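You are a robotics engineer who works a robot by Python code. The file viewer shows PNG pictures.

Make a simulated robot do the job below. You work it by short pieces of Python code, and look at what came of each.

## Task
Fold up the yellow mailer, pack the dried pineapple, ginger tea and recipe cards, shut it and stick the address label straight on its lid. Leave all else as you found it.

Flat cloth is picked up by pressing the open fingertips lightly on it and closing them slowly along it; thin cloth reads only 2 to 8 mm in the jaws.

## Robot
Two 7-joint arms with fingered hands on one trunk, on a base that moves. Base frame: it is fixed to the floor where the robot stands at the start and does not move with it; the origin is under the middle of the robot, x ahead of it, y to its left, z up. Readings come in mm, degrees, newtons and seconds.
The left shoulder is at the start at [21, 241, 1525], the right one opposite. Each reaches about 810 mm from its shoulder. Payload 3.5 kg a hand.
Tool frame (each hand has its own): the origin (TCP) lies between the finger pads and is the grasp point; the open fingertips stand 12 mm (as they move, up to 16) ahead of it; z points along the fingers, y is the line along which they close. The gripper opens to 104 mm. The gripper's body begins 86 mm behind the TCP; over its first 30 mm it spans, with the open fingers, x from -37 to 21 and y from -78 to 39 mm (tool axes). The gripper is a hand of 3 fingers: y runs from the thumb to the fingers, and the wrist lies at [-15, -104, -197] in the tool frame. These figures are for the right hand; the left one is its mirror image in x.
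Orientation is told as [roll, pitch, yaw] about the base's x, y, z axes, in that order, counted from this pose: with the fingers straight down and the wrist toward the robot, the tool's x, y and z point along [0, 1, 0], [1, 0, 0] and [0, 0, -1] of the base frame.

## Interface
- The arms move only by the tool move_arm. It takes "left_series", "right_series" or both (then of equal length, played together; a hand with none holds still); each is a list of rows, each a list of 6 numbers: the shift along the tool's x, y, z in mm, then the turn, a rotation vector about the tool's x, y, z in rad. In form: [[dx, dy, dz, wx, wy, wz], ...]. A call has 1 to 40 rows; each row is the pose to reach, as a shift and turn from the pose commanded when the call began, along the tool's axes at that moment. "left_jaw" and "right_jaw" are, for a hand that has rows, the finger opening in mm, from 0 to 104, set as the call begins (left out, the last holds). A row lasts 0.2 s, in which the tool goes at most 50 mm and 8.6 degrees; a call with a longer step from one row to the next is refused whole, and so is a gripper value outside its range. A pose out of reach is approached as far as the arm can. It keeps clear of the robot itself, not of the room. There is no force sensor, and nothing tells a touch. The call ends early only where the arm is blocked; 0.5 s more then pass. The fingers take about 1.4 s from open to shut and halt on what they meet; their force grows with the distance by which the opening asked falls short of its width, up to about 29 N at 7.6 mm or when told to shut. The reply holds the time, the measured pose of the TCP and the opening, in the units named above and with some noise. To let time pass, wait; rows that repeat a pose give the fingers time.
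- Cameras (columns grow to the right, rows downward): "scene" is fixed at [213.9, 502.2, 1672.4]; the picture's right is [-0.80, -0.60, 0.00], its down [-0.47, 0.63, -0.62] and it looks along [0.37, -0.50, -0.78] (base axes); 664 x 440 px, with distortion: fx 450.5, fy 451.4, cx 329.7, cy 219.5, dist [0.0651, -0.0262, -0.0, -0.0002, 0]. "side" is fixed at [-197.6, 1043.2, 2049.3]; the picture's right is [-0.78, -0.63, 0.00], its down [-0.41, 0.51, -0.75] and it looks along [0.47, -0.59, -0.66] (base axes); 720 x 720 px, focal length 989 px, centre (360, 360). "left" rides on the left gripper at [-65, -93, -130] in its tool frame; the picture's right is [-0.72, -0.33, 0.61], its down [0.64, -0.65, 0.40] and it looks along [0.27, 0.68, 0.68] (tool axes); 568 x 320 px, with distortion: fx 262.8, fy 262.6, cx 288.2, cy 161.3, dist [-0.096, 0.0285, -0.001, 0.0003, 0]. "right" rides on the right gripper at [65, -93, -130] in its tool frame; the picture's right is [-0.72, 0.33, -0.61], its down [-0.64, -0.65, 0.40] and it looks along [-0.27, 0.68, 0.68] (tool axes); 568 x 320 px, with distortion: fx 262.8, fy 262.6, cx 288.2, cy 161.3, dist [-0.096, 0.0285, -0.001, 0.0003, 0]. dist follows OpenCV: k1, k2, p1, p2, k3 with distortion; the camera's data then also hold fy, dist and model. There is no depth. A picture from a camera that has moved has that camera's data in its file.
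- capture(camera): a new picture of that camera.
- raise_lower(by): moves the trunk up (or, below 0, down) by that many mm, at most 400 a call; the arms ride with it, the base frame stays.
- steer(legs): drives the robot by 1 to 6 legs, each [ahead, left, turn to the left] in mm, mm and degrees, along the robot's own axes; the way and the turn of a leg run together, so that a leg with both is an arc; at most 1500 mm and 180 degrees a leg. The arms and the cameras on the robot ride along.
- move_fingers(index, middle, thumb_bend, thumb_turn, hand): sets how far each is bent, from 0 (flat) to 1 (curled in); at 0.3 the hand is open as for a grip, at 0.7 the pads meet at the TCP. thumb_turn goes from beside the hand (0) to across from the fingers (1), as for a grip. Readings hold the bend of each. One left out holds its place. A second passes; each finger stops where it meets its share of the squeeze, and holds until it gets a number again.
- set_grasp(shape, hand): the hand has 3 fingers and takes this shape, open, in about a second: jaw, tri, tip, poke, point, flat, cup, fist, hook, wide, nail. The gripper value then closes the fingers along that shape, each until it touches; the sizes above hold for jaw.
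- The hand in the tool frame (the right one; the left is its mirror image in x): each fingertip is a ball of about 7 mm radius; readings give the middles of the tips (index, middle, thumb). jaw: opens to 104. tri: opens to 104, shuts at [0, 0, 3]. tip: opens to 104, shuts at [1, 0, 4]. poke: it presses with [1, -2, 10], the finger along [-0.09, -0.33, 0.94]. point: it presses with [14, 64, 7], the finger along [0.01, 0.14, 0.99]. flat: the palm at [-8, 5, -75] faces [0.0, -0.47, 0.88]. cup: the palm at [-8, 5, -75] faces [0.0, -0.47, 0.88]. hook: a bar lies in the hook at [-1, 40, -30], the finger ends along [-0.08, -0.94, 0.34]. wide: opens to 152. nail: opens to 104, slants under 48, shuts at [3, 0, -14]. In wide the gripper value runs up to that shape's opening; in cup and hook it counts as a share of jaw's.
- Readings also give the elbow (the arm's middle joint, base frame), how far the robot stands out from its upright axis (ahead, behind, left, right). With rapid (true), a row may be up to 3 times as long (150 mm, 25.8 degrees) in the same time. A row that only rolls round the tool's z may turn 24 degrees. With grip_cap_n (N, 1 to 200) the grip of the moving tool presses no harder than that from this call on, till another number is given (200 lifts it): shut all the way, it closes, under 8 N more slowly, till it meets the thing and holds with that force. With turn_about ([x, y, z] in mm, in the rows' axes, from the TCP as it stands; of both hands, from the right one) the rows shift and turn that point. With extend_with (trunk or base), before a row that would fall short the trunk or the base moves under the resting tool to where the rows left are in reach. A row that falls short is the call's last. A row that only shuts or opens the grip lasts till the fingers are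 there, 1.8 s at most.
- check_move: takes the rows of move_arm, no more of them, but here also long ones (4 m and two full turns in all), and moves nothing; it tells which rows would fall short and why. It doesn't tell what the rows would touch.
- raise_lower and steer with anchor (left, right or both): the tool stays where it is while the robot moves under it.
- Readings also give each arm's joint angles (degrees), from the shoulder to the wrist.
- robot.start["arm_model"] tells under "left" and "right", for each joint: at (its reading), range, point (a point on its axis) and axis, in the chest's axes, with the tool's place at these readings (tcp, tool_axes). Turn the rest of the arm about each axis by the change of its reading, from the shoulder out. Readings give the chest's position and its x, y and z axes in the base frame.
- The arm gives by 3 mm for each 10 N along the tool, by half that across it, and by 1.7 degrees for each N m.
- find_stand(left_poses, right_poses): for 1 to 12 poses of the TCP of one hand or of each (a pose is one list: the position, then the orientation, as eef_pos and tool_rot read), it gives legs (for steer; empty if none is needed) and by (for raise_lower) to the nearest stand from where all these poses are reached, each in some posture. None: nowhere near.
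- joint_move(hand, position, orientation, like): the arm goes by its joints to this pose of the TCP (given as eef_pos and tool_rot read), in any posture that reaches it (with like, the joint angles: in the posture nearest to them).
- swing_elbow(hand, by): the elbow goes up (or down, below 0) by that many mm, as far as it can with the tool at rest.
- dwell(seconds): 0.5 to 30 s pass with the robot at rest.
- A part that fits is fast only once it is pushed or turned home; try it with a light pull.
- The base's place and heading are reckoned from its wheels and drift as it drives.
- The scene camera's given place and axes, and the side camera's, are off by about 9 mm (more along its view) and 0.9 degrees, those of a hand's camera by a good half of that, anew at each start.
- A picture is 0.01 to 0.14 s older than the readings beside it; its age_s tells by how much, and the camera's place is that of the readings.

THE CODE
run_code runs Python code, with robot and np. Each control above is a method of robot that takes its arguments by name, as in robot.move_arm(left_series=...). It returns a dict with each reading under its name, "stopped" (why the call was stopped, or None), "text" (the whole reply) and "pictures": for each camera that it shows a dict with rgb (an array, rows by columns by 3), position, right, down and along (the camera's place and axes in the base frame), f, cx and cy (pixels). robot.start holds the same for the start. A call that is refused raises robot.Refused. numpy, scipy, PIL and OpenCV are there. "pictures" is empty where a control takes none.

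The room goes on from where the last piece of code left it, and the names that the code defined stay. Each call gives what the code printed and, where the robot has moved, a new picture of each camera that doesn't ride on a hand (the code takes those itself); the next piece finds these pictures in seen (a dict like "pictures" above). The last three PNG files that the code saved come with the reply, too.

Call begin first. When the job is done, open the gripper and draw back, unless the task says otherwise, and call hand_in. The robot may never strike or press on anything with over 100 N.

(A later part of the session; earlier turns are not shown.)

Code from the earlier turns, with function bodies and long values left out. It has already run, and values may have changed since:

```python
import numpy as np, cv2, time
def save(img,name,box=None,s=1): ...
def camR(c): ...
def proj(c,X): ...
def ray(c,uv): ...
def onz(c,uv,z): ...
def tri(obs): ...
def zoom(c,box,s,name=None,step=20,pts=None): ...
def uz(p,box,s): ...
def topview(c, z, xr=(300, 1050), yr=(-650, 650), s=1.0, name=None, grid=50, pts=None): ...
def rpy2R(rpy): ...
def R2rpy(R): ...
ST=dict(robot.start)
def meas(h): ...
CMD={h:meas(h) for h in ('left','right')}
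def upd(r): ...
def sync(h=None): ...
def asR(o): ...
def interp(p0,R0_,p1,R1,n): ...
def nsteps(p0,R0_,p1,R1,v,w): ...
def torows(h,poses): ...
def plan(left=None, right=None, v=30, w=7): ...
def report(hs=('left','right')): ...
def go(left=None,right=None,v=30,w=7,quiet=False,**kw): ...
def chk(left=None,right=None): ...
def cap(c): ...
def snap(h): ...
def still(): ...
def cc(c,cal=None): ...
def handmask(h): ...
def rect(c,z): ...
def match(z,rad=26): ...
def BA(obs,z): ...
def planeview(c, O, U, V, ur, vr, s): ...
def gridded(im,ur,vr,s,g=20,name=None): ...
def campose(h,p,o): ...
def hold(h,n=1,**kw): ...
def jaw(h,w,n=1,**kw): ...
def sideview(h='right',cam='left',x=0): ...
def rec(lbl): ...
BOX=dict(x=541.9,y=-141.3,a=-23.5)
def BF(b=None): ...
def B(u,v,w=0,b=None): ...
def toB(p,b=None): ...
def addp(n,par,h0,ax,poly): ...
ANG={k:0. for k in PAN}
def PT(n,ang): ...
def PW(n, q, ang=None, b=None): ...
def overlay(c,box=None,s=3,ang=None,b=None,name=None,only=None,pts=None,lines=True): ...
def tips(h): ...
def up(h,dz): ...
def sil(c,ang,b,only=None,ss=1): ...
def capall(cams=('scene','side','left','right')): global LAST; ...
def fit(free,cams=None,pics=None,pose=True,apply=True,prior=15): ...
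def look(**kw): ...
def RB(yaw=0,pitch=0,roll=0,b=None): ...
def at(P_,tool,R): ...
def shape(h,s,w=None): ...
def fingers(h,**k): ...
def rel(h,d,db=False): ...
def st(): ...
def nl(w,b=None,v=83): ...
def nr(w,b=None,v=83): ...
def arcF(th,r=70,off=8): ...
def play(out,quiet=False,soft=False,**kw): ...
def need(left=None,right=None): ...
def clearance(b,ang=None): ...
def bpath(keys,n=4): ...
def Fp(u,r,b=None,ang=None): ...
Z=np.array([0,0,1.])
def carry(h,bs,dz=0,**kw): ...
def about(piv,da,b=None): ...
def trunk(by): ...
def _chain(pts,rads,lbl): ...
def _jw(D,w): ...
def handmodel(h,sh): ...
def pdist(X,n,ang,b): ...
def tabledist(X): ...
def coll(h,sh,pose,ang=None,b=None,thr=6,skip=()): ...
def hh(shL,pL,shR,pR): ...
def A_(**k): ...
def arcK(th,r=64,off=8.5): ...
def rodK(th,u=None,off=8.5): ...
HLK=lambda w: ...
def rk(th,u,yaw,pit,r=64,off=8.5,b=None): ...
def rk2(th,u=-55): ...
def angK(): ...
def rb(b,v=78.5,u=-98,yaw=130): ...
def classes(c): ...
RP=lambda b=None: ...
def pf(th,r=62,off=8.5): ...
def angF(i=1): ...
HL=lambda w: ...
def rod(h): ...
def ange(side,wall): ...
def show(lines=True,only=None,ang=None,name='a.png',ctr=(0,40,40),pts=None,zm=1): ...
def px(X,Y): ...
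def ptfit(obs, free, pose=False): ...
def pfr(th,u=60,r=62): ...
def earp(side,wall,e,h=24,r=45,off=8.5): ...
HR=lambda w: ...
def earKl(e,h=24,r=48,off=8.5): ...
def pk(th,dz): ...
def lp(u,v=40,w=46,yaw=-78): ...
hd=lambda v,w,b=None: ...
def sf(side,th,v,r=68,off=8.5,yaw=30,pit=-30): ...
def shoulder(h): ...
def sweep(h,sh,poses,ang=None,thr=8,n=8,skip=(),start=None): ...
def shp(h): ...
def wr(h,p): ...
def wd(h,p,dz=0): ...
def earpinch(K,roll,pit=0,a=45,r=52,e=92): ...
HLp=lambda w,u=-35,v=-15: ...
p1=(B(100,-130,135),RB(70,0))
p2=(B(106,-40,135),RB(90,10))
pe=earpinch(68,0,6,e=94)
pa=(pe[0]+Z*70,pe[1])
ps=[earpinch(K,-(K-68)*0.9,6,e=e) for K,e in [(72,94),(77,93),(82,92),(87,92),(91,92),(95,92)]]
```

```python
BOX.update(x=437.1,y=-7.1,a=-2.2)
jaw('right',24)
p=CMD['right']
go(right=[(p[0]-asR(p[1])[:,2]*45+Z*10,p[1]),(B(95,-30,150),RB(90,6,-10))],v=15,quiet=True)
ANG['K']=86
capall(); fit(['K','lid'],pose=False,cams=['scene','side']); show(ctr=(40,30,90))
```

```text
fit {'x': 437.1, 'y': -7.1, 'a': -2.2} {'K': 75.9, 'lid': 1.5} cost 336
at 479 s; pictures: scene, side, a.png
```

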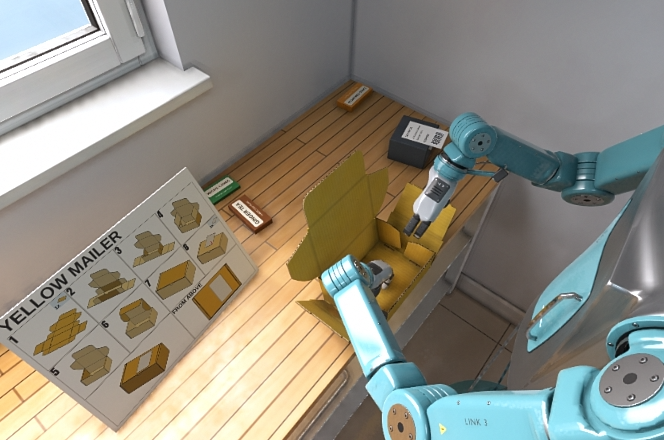

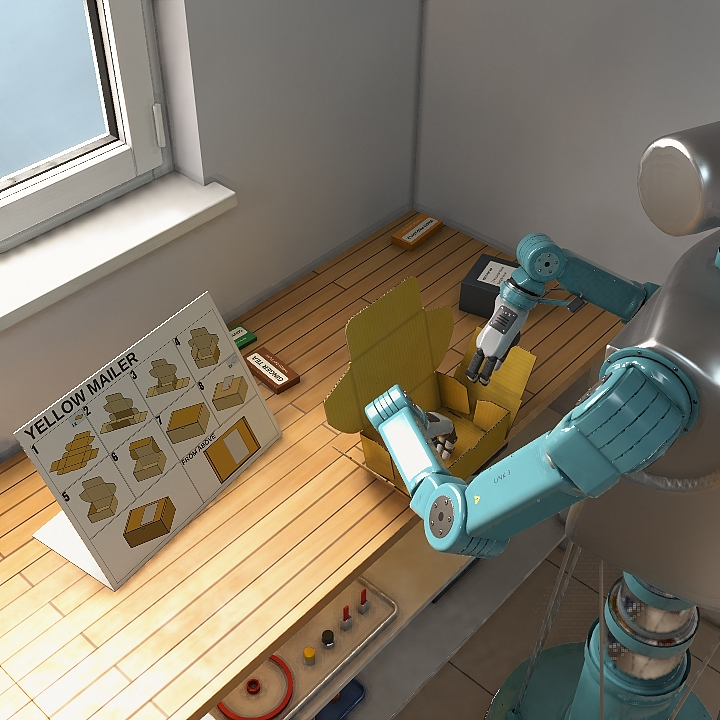

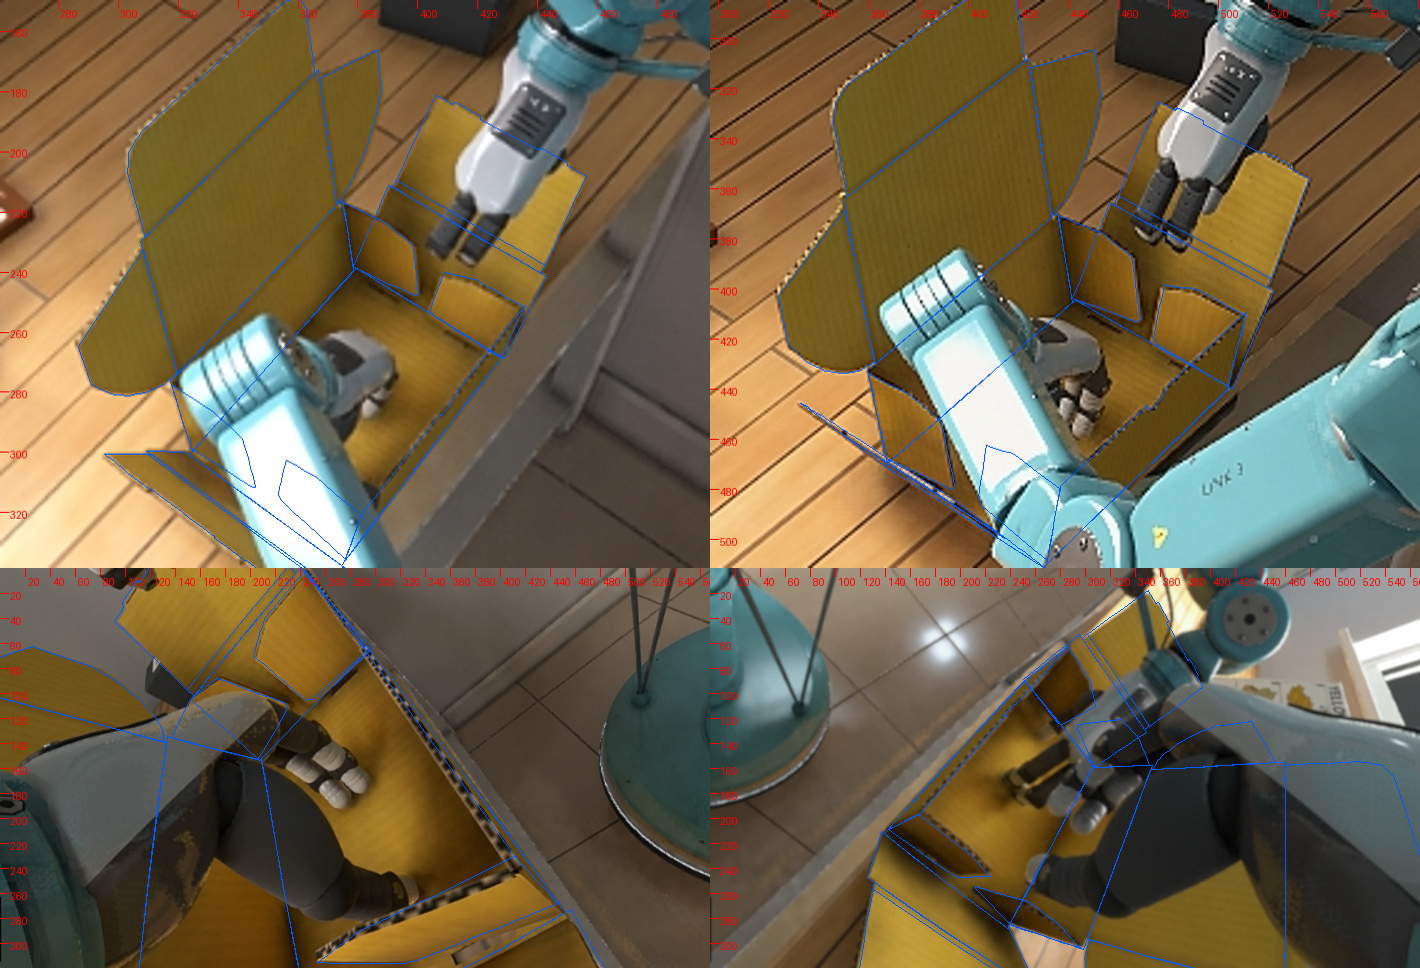

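```python
def earpinchL(K,roll,pit=0,a=45,r=52,e=92):
    P_=PW('eKl',np.array([[-108-a,70+r,0.]]),A_(K=K,eKl=e))[0]
    return (P_,RB(-90,pit,-roll))
print(np.round(toB(wr('left',earpinchL(92,-15)))))
for K,ro,w_ in [(76,0,30),(84,-7,2),(92,-15,2)]:
    p=earpinchL(K,ro,6); print(K,wd('left',p),coll('left',w_,p,A_(K=K,eKl=92),thr=14,skip=('eKl',)))
def tipsw(S,psi,rho=45,off=8.2,f=0.5):
    a0=np.radians(S-90); h1=a0+np.radians(min(psi*f,90)); h2=a0+np.radians(psi)
    d=lambda a:np.array([np.sin(a),np.cos(a)])
    return 80.5*d(a0)+7.5*d(h1)+rho*d(h2)+off*np.array([-np.cos(h2),np.sin(h2)])
def rollpose(side,sw,pit,op,v=0):
    sg=1 if side=='r' else -1
    R=RB(90*sg,pit)
    return at(B(sg*(111.5-sw[0]),v,sw[1]),np.array([-2.5*sg,op/2+7.3,3.8]),R)
def thumbsw(side,p,op):
    q=toB(p[0]+asR(p[1])@np.array([0,-op/2-7.6,2.8])); return np.round([111.5-abs(q[0]),q[2]],1)
PLAN=[(50,0,-38,50),(62,0,-38,50),(75,5,-38,50),(85,15,-40,50),(90,30,-42,50),(90,50,-42,50),(90,70,-36,50),(90,90,-24,50),(90,112,-10,47),(90,135,3,38),(90,160,12,25),(90,180,12,10)]
for S,psi,pit,op in PLAN:
    p=rollpose('r',tipsw(S,psi),pit,op)
    print(S,psi,np.round(tipsw(S,psi)),thumbsw('r',p,op),wd('right',p),np.round(wr('right',p)),coll('right',op,p,A_(K=92,F=88,Sr=max(S,62),Pr=psi/2,Ir=psi/2),thr=4),hh(2,earpinchL(92,-15,6),op,p)[0])
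```

```text
[-210.  -13.  245.]
76 519 {'Sl:thu2': 11, 'Pl:thu1': 13, 'Il:thu1': 14}
84 494 {}
92 469 {'eFl:ind1': 11}
50 0 [-92.  97.] [-143.5   57.4] 556 [ 433. -442.  934.] {} 245
62 0 [-70. 114.] [-121.4   74.4] 538 [ 434. -419.  951.] {'Ir:ind1': -2, 'Ir:mid2': -7} 223
75 5 [-38. 128.] [-90.1  88.8] 521 [ 435. -388.  966.] {'Ir:ind2': 1, 'Ir:mid1': -9} 192
85 15 [ -7. 133.] [-57.3  92.5] 516 [ 436. -359.  963.] {'Ir:ind2': 1, 'Ir:mid1': -1} 162
90 30 [ 17. 131.] [-31.6  88.1] 519 [ 437. -337.  952.] {'Ir:ind2': 0, 'Ir:mid2': 0} 139
90 50 [ 32. 123.] [-16.5  79.8] 522 [ 438. -322.  944.] {'Ir:ind2': 0, 'Ir:mid2': 0} 123
90 70 [ 44. 110.] [-9.3 72.4] 512 [ 438. -303.  955.] {'Sr:thu2': -1, 'Pr:thu2': 2, 'Ir:ind2': 0, 'Ir:mid2': 0} 108
90 90 [50. 94.] [-9.4 68.5] 492 [ 439. -275.  985.] {'Sr:thu2': -1, 'Ir:ind2': -1, 'Ir:mid2': 0} 98
90 112 [51. 75.] [-10.1  65.7] 476 [ 441. -236. 1013.] {'Sr:thu2': -1, 'Ir:ind2': -1, 'Ir:mid2': 0} 87
90 135 [45. 57.] [-8.2 61.1] 472 [ 442. -194. 1028.] {'eFr:thu2': 4, 'Sr:thu2': -3, 'Ir:ind2': -1, 'Ir:mid2': 0} 84
90 160 [30. 42.] [-8.3 51.6] 476 [ 443. -168. 1028.] {'Sr:thu2': -2, 'Pr:thu1': 3, 'Ir:ind2': -2, 'Ir:mid2': -1} 93
90 180 [16. 36.] [-8.4 41.7] 479 [ 443. -175. 1019.] {'eFr:ind2': 0, 'eKr:mid2': 0, 'Sr:thu2': -2, 'Ir:ind2': -2, 'Ir:mid2': -2} 101
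at 479 s; pictures: none, as the robot has not moved
```

```python
r0=rollpose('r',tipsw(48,0),-38,50)
r1=(B(110,-20,195),RB(90,0)); r2=(r0[0]+Z*105,RB(90,-30))
print(need(right=[r1,r2,r0]),sweep('right',50,[r1,r2,r0],thr=15))
go(right=[r1],right_jaw=50,quiet=True); print(ST['stands out'],ST['right_elbow'])
go(right=[r2],quiet=True); print(ST['stands out'],ST['right_elbow'])
go(right=[r0],v=20); print(ST['stands out'],ST['right_elbow'])
go(left=[HLp(20)],v=8,quiet=True)
go(left=[HLp(130)],left_jaw=30,quiet=True)
pe=earpinchL(76,0,6); go(left=[(pe[0]+Z*65,pe[1])])
capall(); fit(['K','Sl','Sr'],pose=True,cams=['scene','side']); show(ctr=(-40,20,70))
```

```text
True {'Ir:ind2': (9, np.float64(2.5)), 'Ir:mid2': (6, np.float64(2.5)), 'Ir:ind1': (12, np.float64(2.62)), 'Ir:mid1': (2, np.float64(2.62)), 'Ir:mid0': (11, np.float64(3.0))}
[487.0, 240.0, 356.0, 392.0] [197.6, -327.1, 1027.8]
[487.0, 240.0, 356.0, 480.0] [160.3, -377.7, 1031.5]
right [ 426.3 -240.2  843.2] [ -0.4 -37.9  87.9] err [0.7 1.  3.4] [-0.1 -0.3 -0.1] w 46.9
[487.0, 240.0, 356.0, 491.0] [184.7, -357.1, 1036.0]
left [481.6  98.3 893.7] [ -0.1   6.1 -92.2] err [1.5 0.5 4.1] [0.1 0.1 0. ] w 29.4
fit {'x': 437.0, 'y': -6.1, 'a': -2.4} {'K': 75.9, 'Sl': 56.1, 'Sr': 60.8} cost 147
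at 486 s; pictures: scene, side, a.png
```

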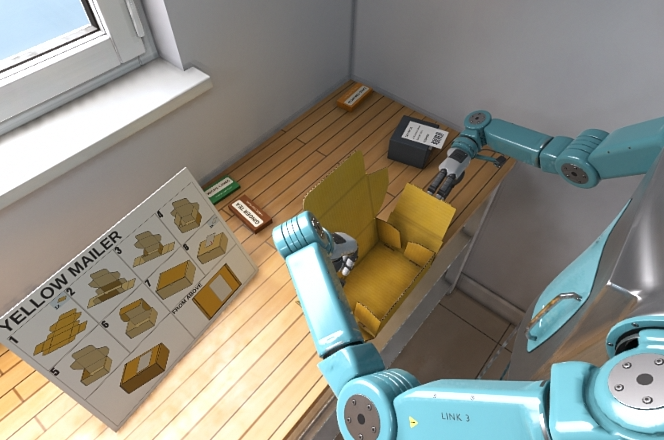

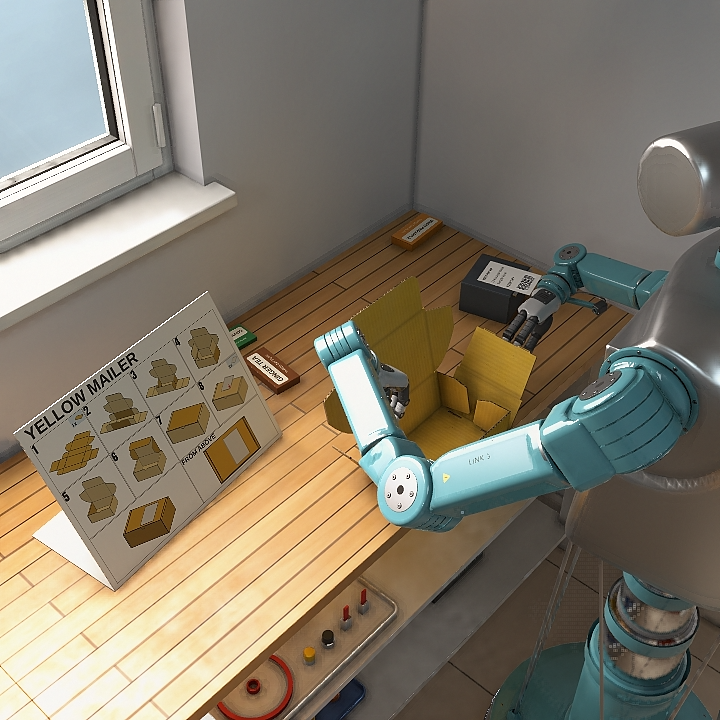

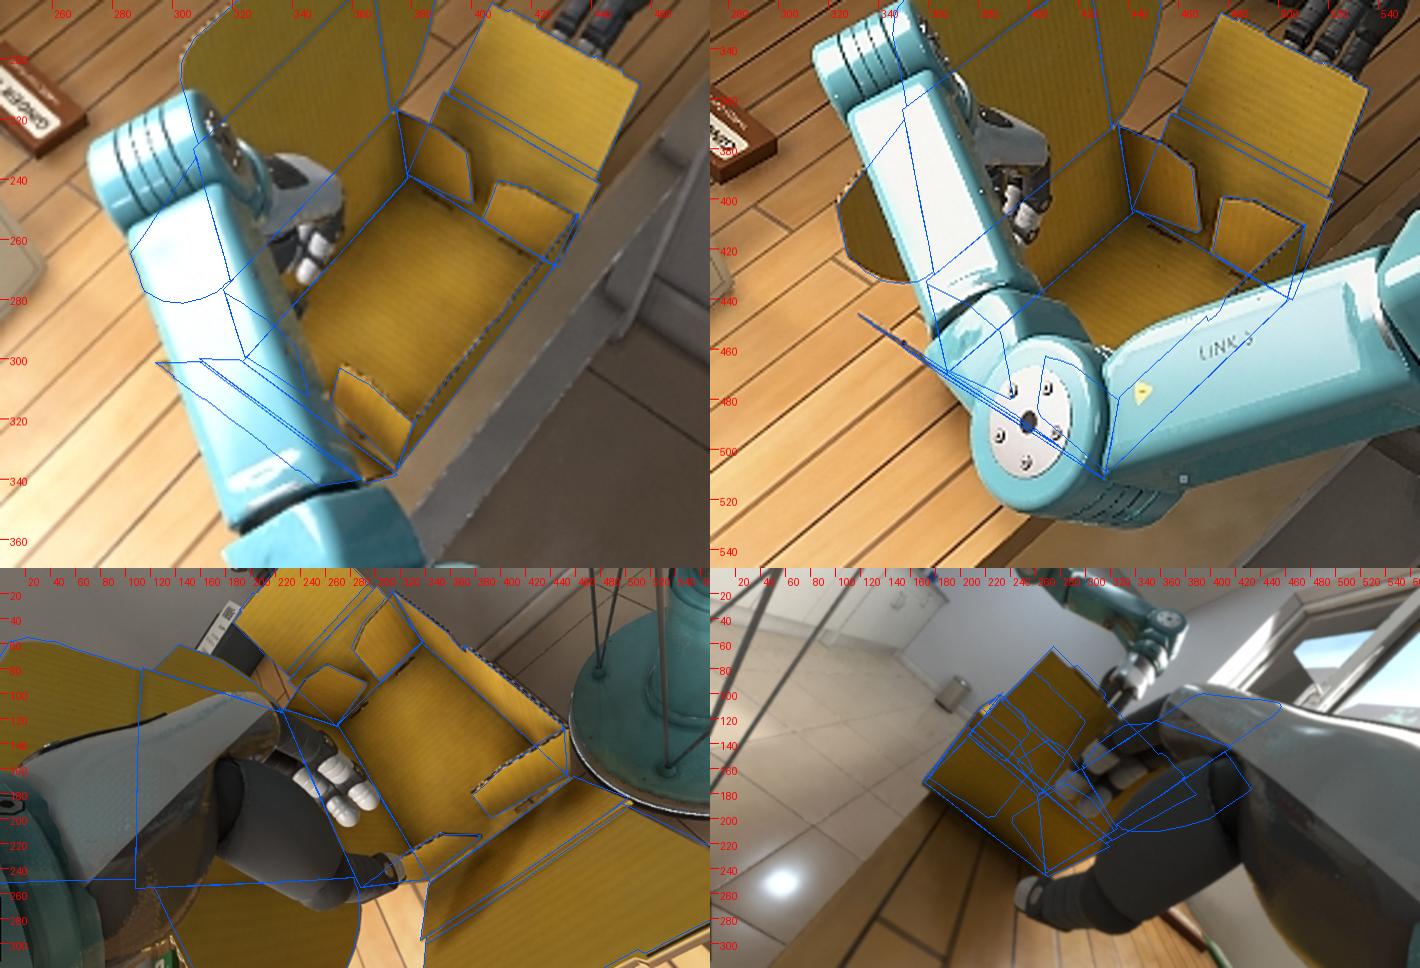

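```python
go(left=[earpinchL(76,0,6,e=89,r=49)],v=12)
jaw('left',0,grip_cap_n=28); print(ST['left_grip_width'],ST['left_fingertips'])
ps=[earpinchL(K,-(K-76)*0.9,6,e=e,r=49) for K,e in [(80,89),(85,90),(89,91),(93,91),(97,91)]]
go(left=ps,v=5,w=4)
ANG['K']=92;ANG['eKl']=91
look(ctr=(20,20,70))
```

```text
left [481.1 100.6 825. ] [ -0.2   6.3 -92.3] err [ 1.5 -0.4  3.3] [0.3 0.2 0.1] w 29.4
0.1 [[-6.1, 4.2, 2.5], [10.7, 6.6, 3.2], [0.0, -6.5, 1.4]]
left [464.9 101.  812.7] [ 19.4   6.1 -92.3] err [4.1 0.8 6.2] [ 0.1 -0.5  0. ] w 0.0
at 491 s; pictures: scene, side, a.png
```

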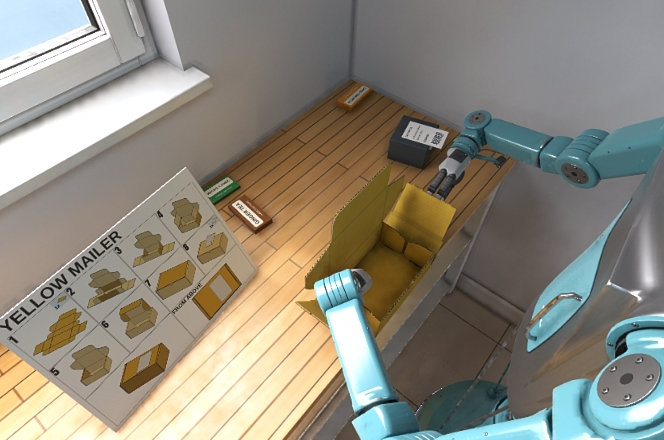

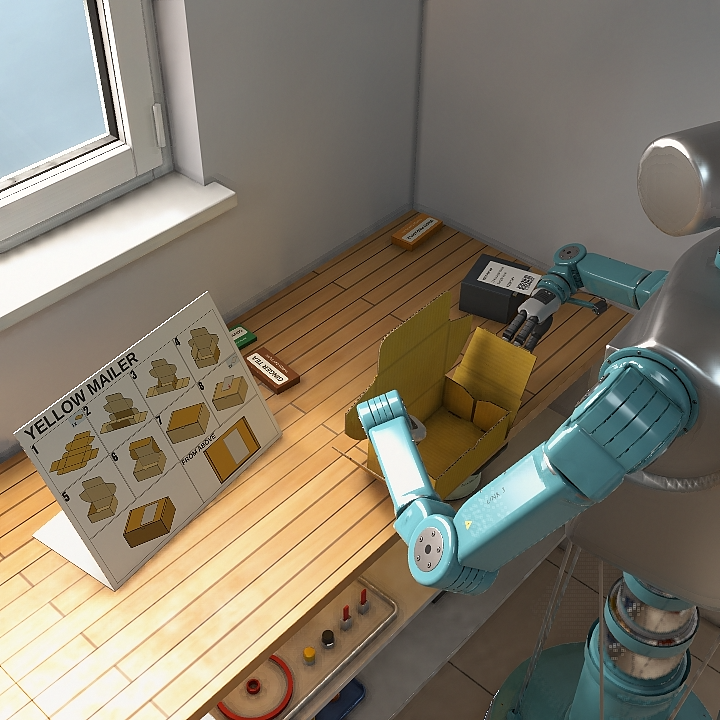

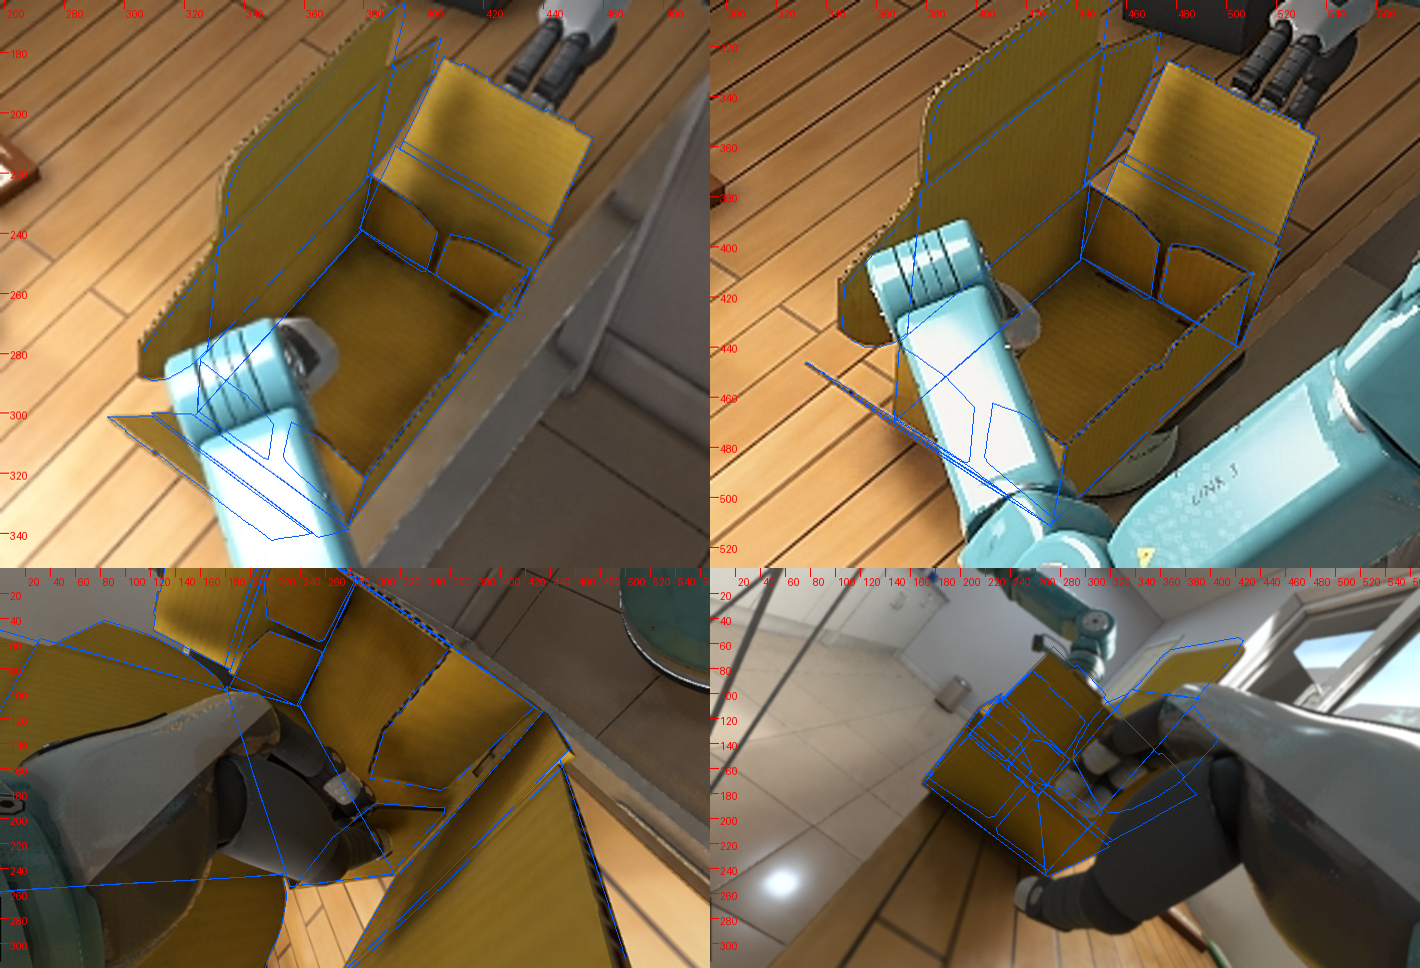

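```python
fit(['K'],pose=False,cams=['scene','side']); fit(['K','lid'],pose=False,cams=['scene','side']); show(ctr=(100,40,90),zm=2)
```

```text
fit {'x': 437.0, 'y': -6.1, 'a': -2.4} {'K': 91.3} cost 207
fit {'x': 437.0, 'y': -6.1, 'a': -2.4} {'K': 90.9, 'lid': 1.7} cost 179
at 491 s; pictures: a.png
```

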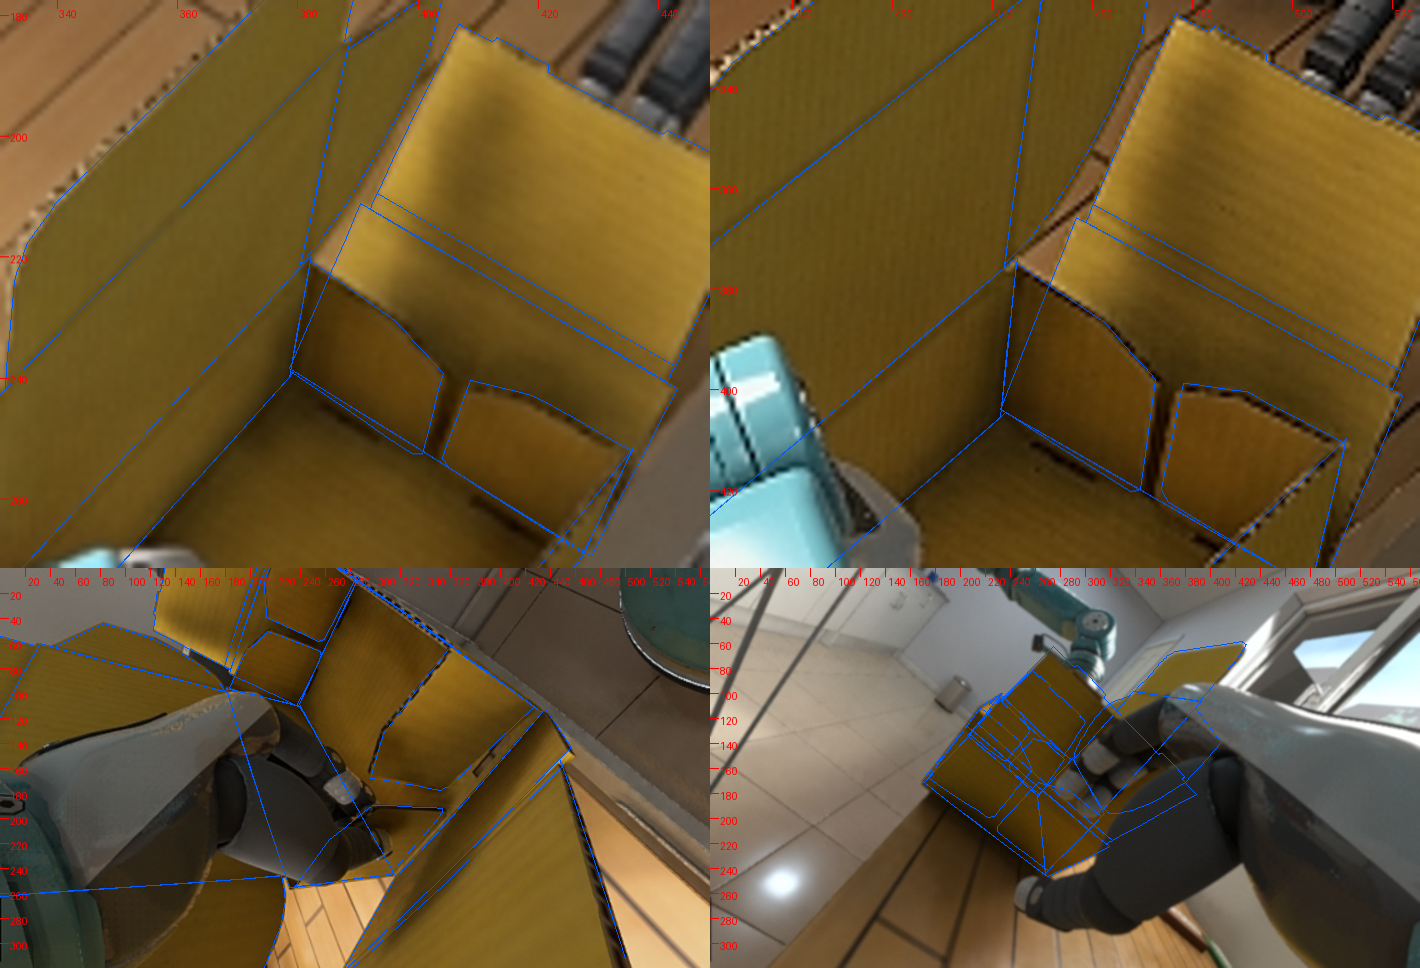

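```python
go(left=[earpinchL(90,-(90-76)*0.9,6,e=91,r=49)],v=3,w=3)
capall(); ANG['K']=88; fit(['K'],pose=False,cams=['scene','side'])
print(ST['left_grip_width'])
show(ctr=(60,20,80))
```

```text
left [468.5  99.6 815.6] [ 12.8   5.8 -92.4] err [ 2.1 -0.4  3.3] [-0.2 -0.2 -0. ] w 0.0
fit {'x': 437.0, 'y': -6.1, 'a': -2.4} {'K': 87.8} cost 205
0.0
at 492 s; pictures: scene, side, a.png
```

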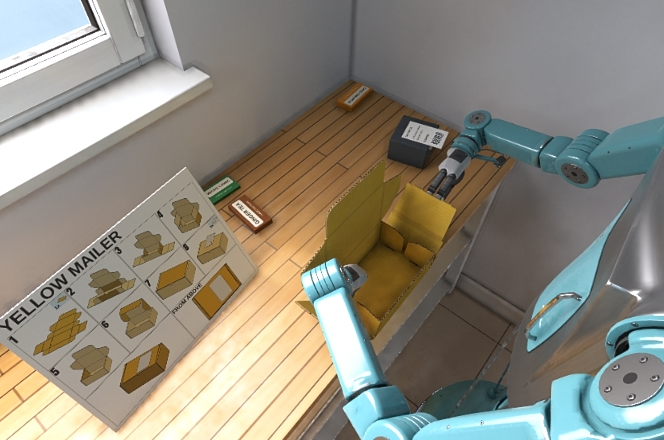

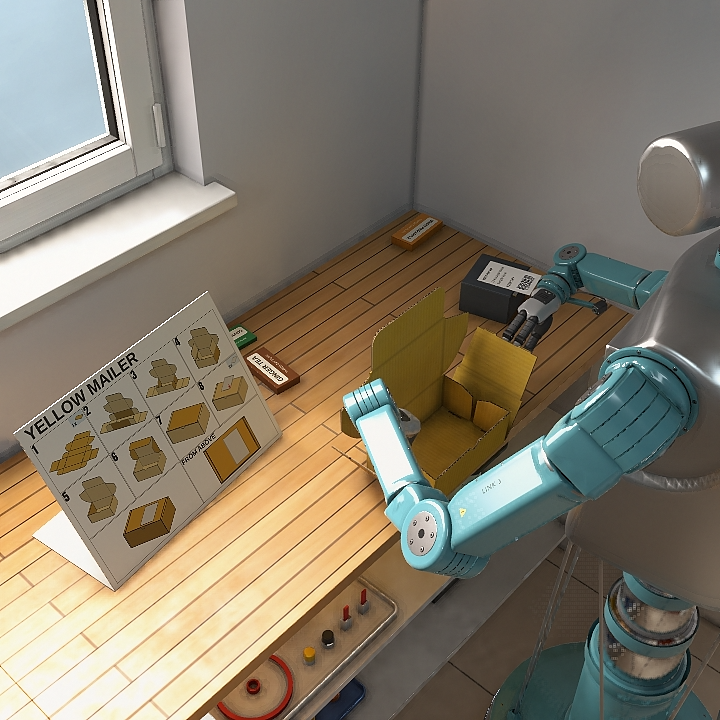

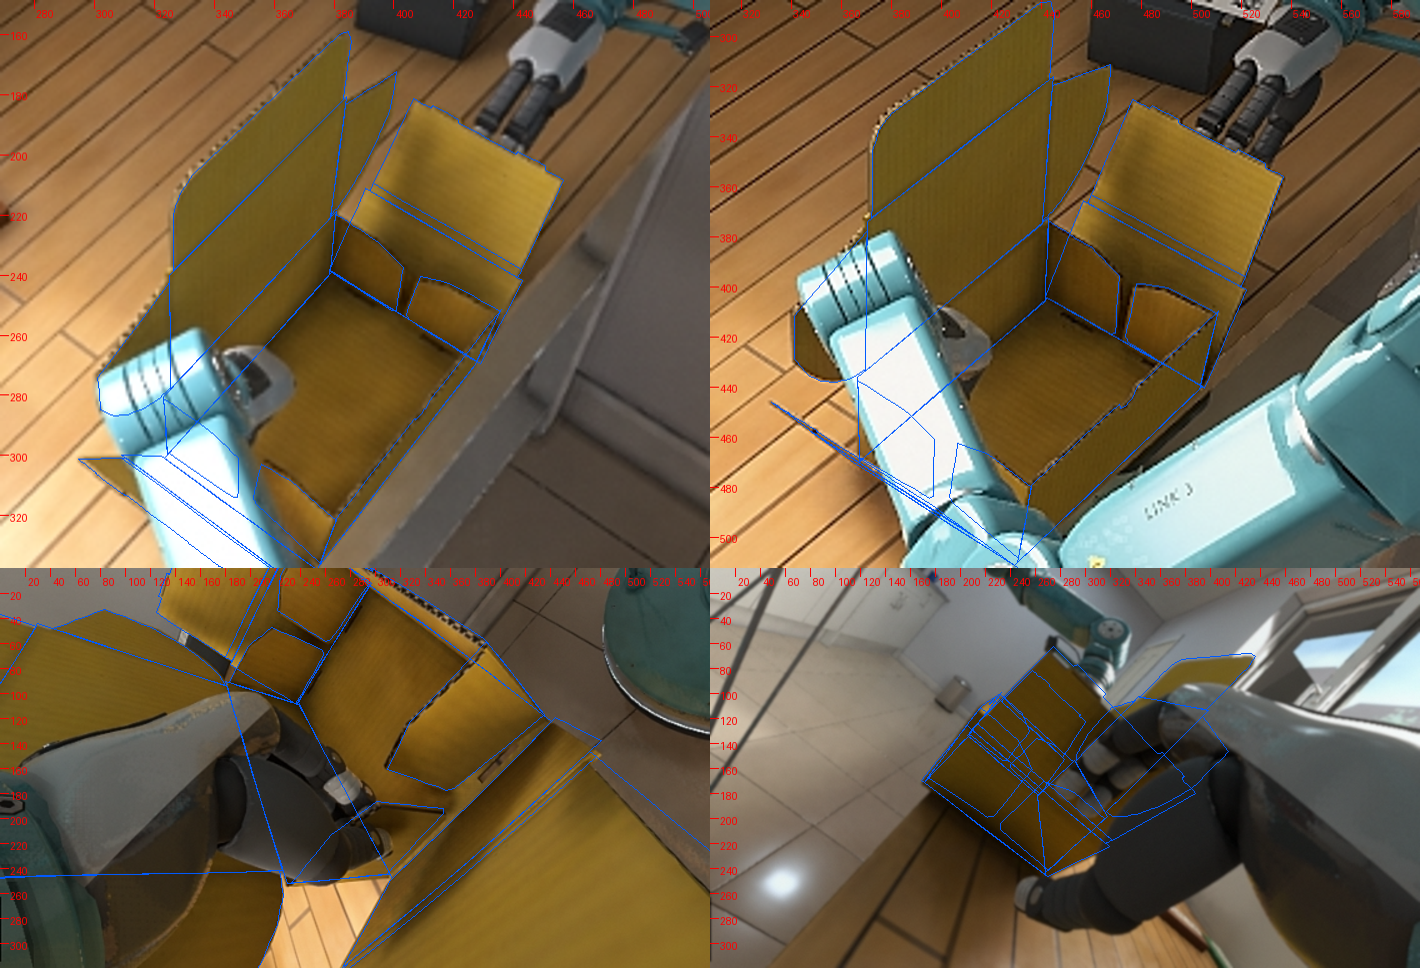

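```python
jaw('right',50)
ps=[rollpose('r',tipsw(S,psi),pit,50) for S,psi,pit in [(58,0,-38),(66,0,-38),(75,4,-38),(84,10,-40),(90,20,-42),(90,32,-42)]]
go(right=ps,v=7)
print([np.round(toB(t),1) for t in tips('right')])
ANG.update(Sr=90,Pr=16,Ir=16)
look(ctr=(90,0,90),zm=1.3)
```

```text
right [ 430.1 -124.6  875.7] [ -0.2 -41.8  87.8] err [0.6 0.4 1. ] [-0.2 -0.1  0. ] w 49.1
[array([ 92.9,  -8.1, 130.5]), array([ 92.3,   8.8, 130.9]), array([140.8,  -1.7,  88.2])]
at 497 s; pictures: scene, side, a.png
```

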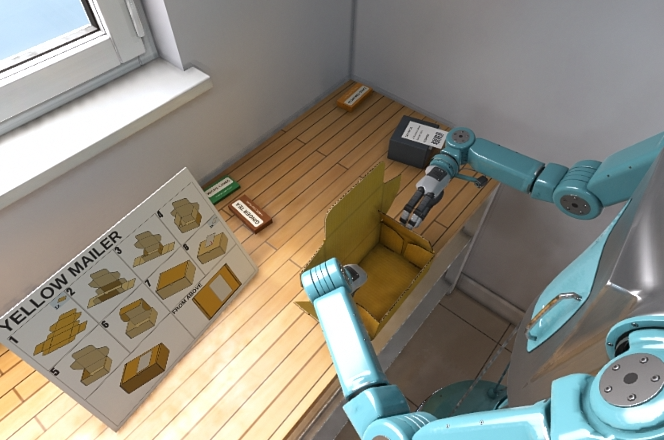

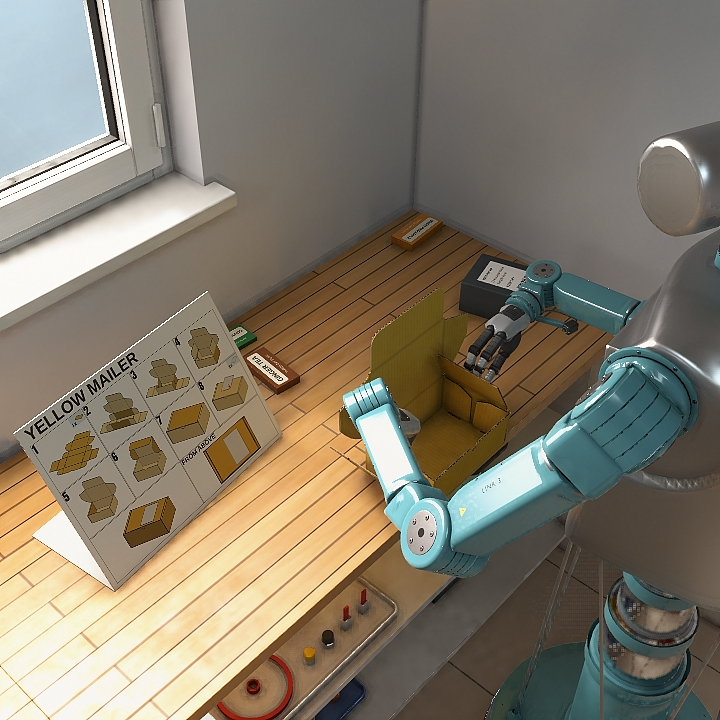

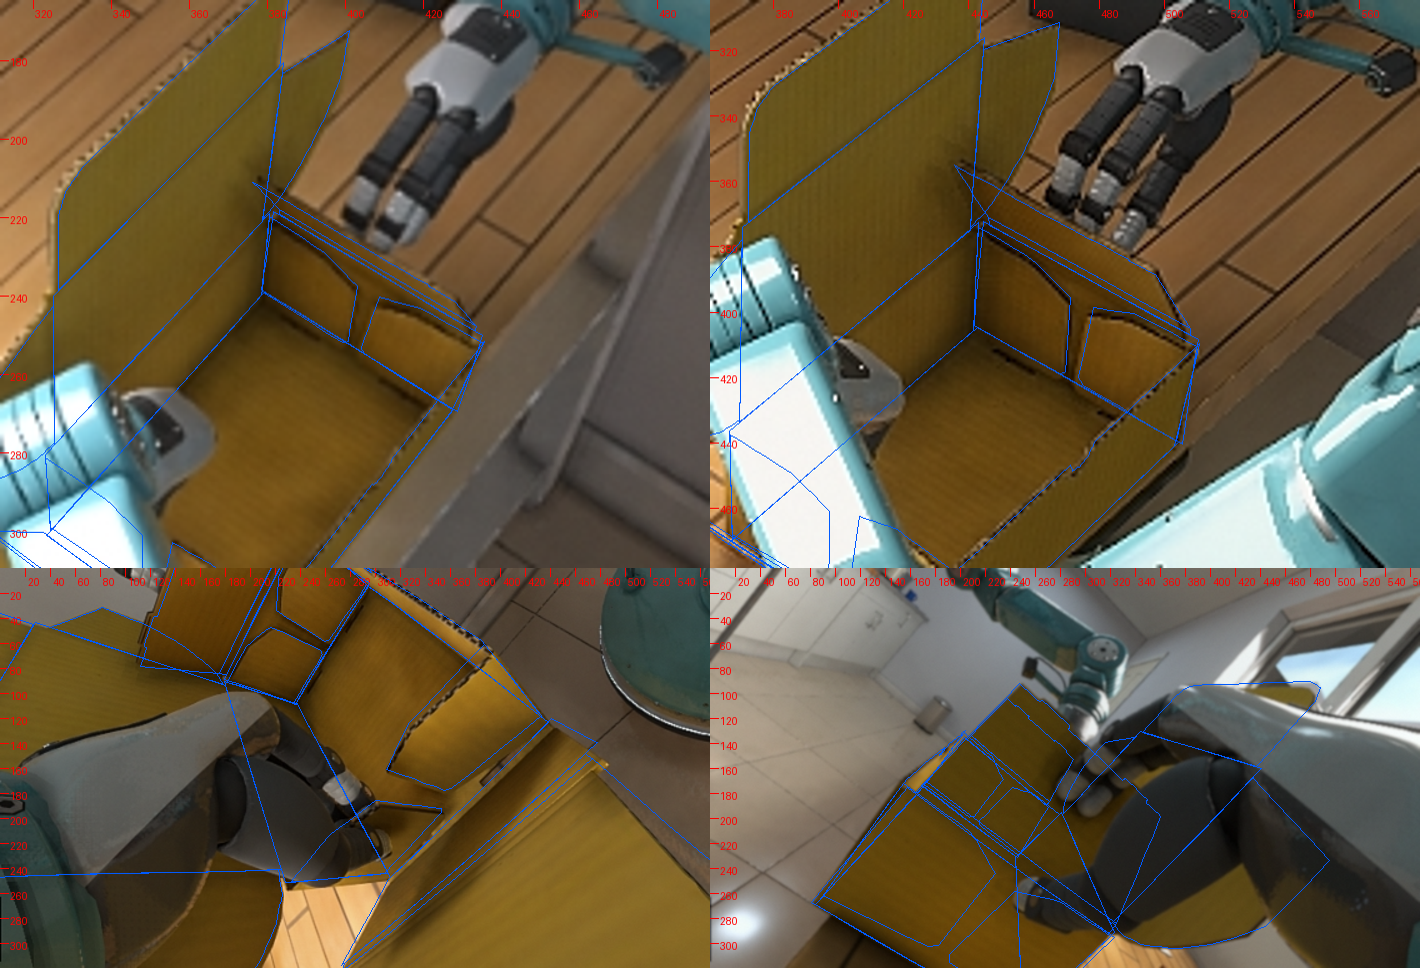

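```python
ps=[rollpose('r',tipsw(S,psi),pit,50) for S,psi,pit in [(90,42,-42),(90,52,-42),(90,62,-39),(90,72,-35),(90,81,-30),(90,90,-24)]]
go(right=ps,v=6,w=4)
print([np.round(toB(t),1) for t in tips('right')])
ANG.update(Sr=90,Pr=45,Ir=45)
look(ctr=(90,0,70),zm=1.5)
```

```text
right [431.  -97.4 849.2] [ -0.4 -24.1  87.8] err [0.4 0.8 1.6] [ 0.1 -0.4  0. ] w 50.0
[array([60.2, -8.5, 95.8]), array([60.8,  9.4, 96.2]), array([119.9,  -1.9,  69.6])]
at 500 s; pictures: scene, side, a.png
```

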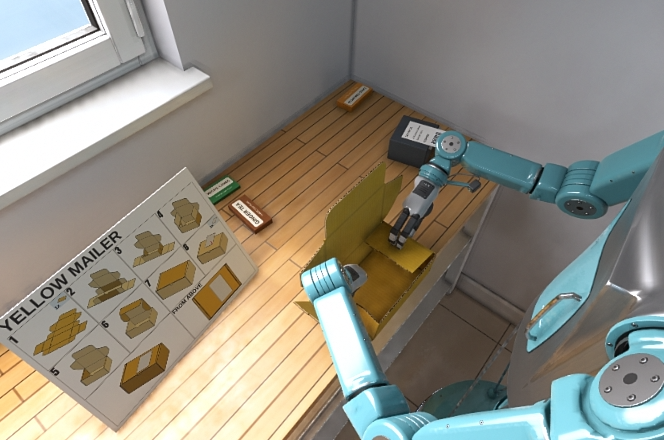

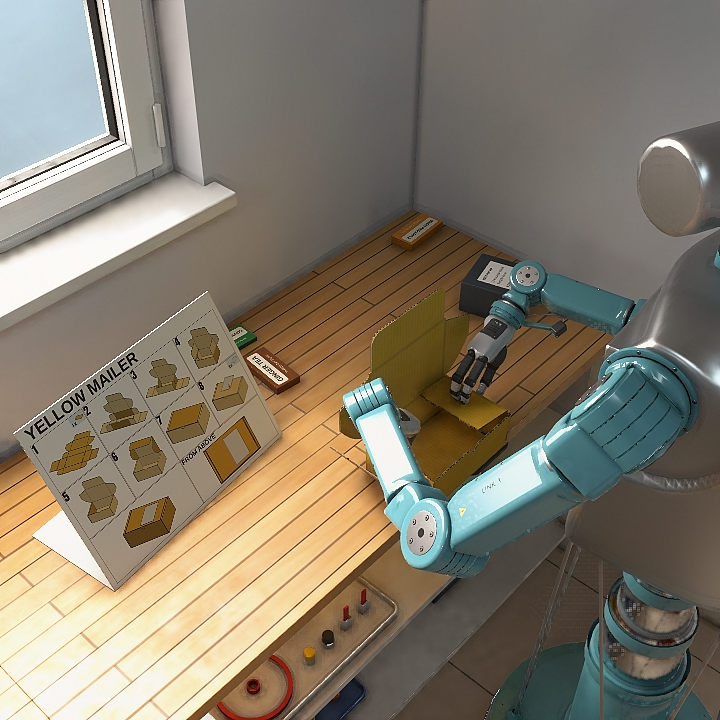

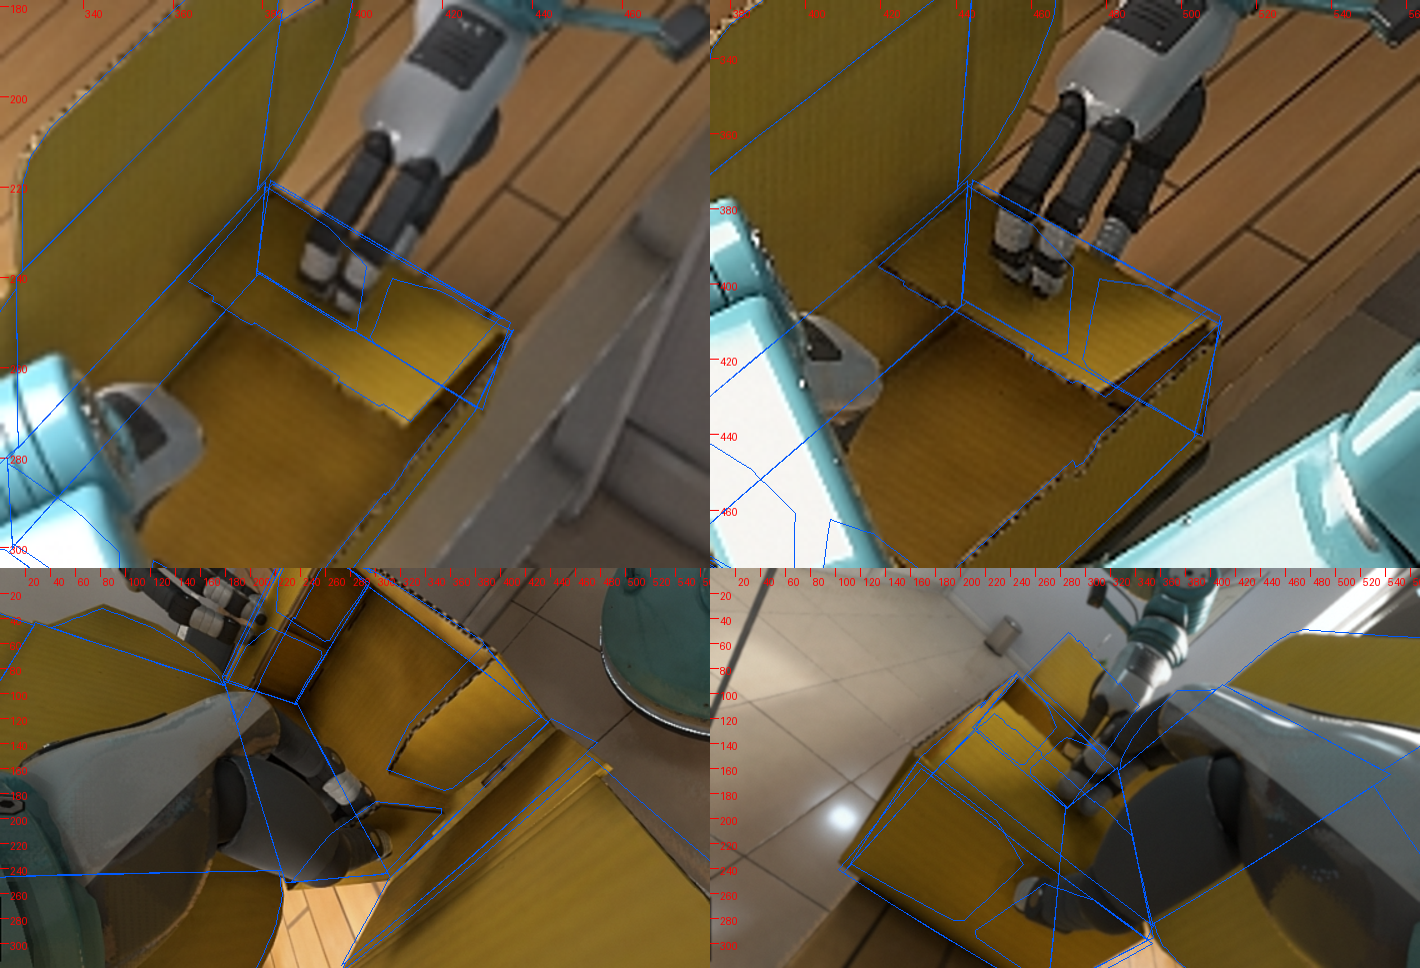

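```python
BOX['y']+=1.0
go(right=[rollpose('r',tipsw(90,psi),pit,50) for psi,pit in [(98,-19),(106,-14)]],v=5,w=3,quiet=True)
go(right=[rollpose('r',tipsw(90,psi),pit,46) for psi,pit in [(113,-10),(120,-6)]],v=5,w=3,quiet=True,right_jaw=46,grip_cap_n=200)
go(right=[rollpose('r',tipsw(90,psi),pit,39) for psi,pit in [(128,-1),(135,3)]],v=5,w=3,right_jaw=39)
print([np.round(toB(t),1) for t in tips('right')])
ANG.update(Sr=90,Pr=67,Ir=68)
look(ctr=(90,0,60),zm=1.5)
```

```text
right [431.3 -97.7 827.8] [-0.2  3.  87.5] err [0.7 0.7 2. ] [-0.  -0.2 -0.1] w 41.1
[array([66.8, -8.2, 60.6]), array([65.2,  9.3, 59.8]), array([118.3,  -3.3,  63.6])]
at 504 s; pictures: scene, side, a.png
```

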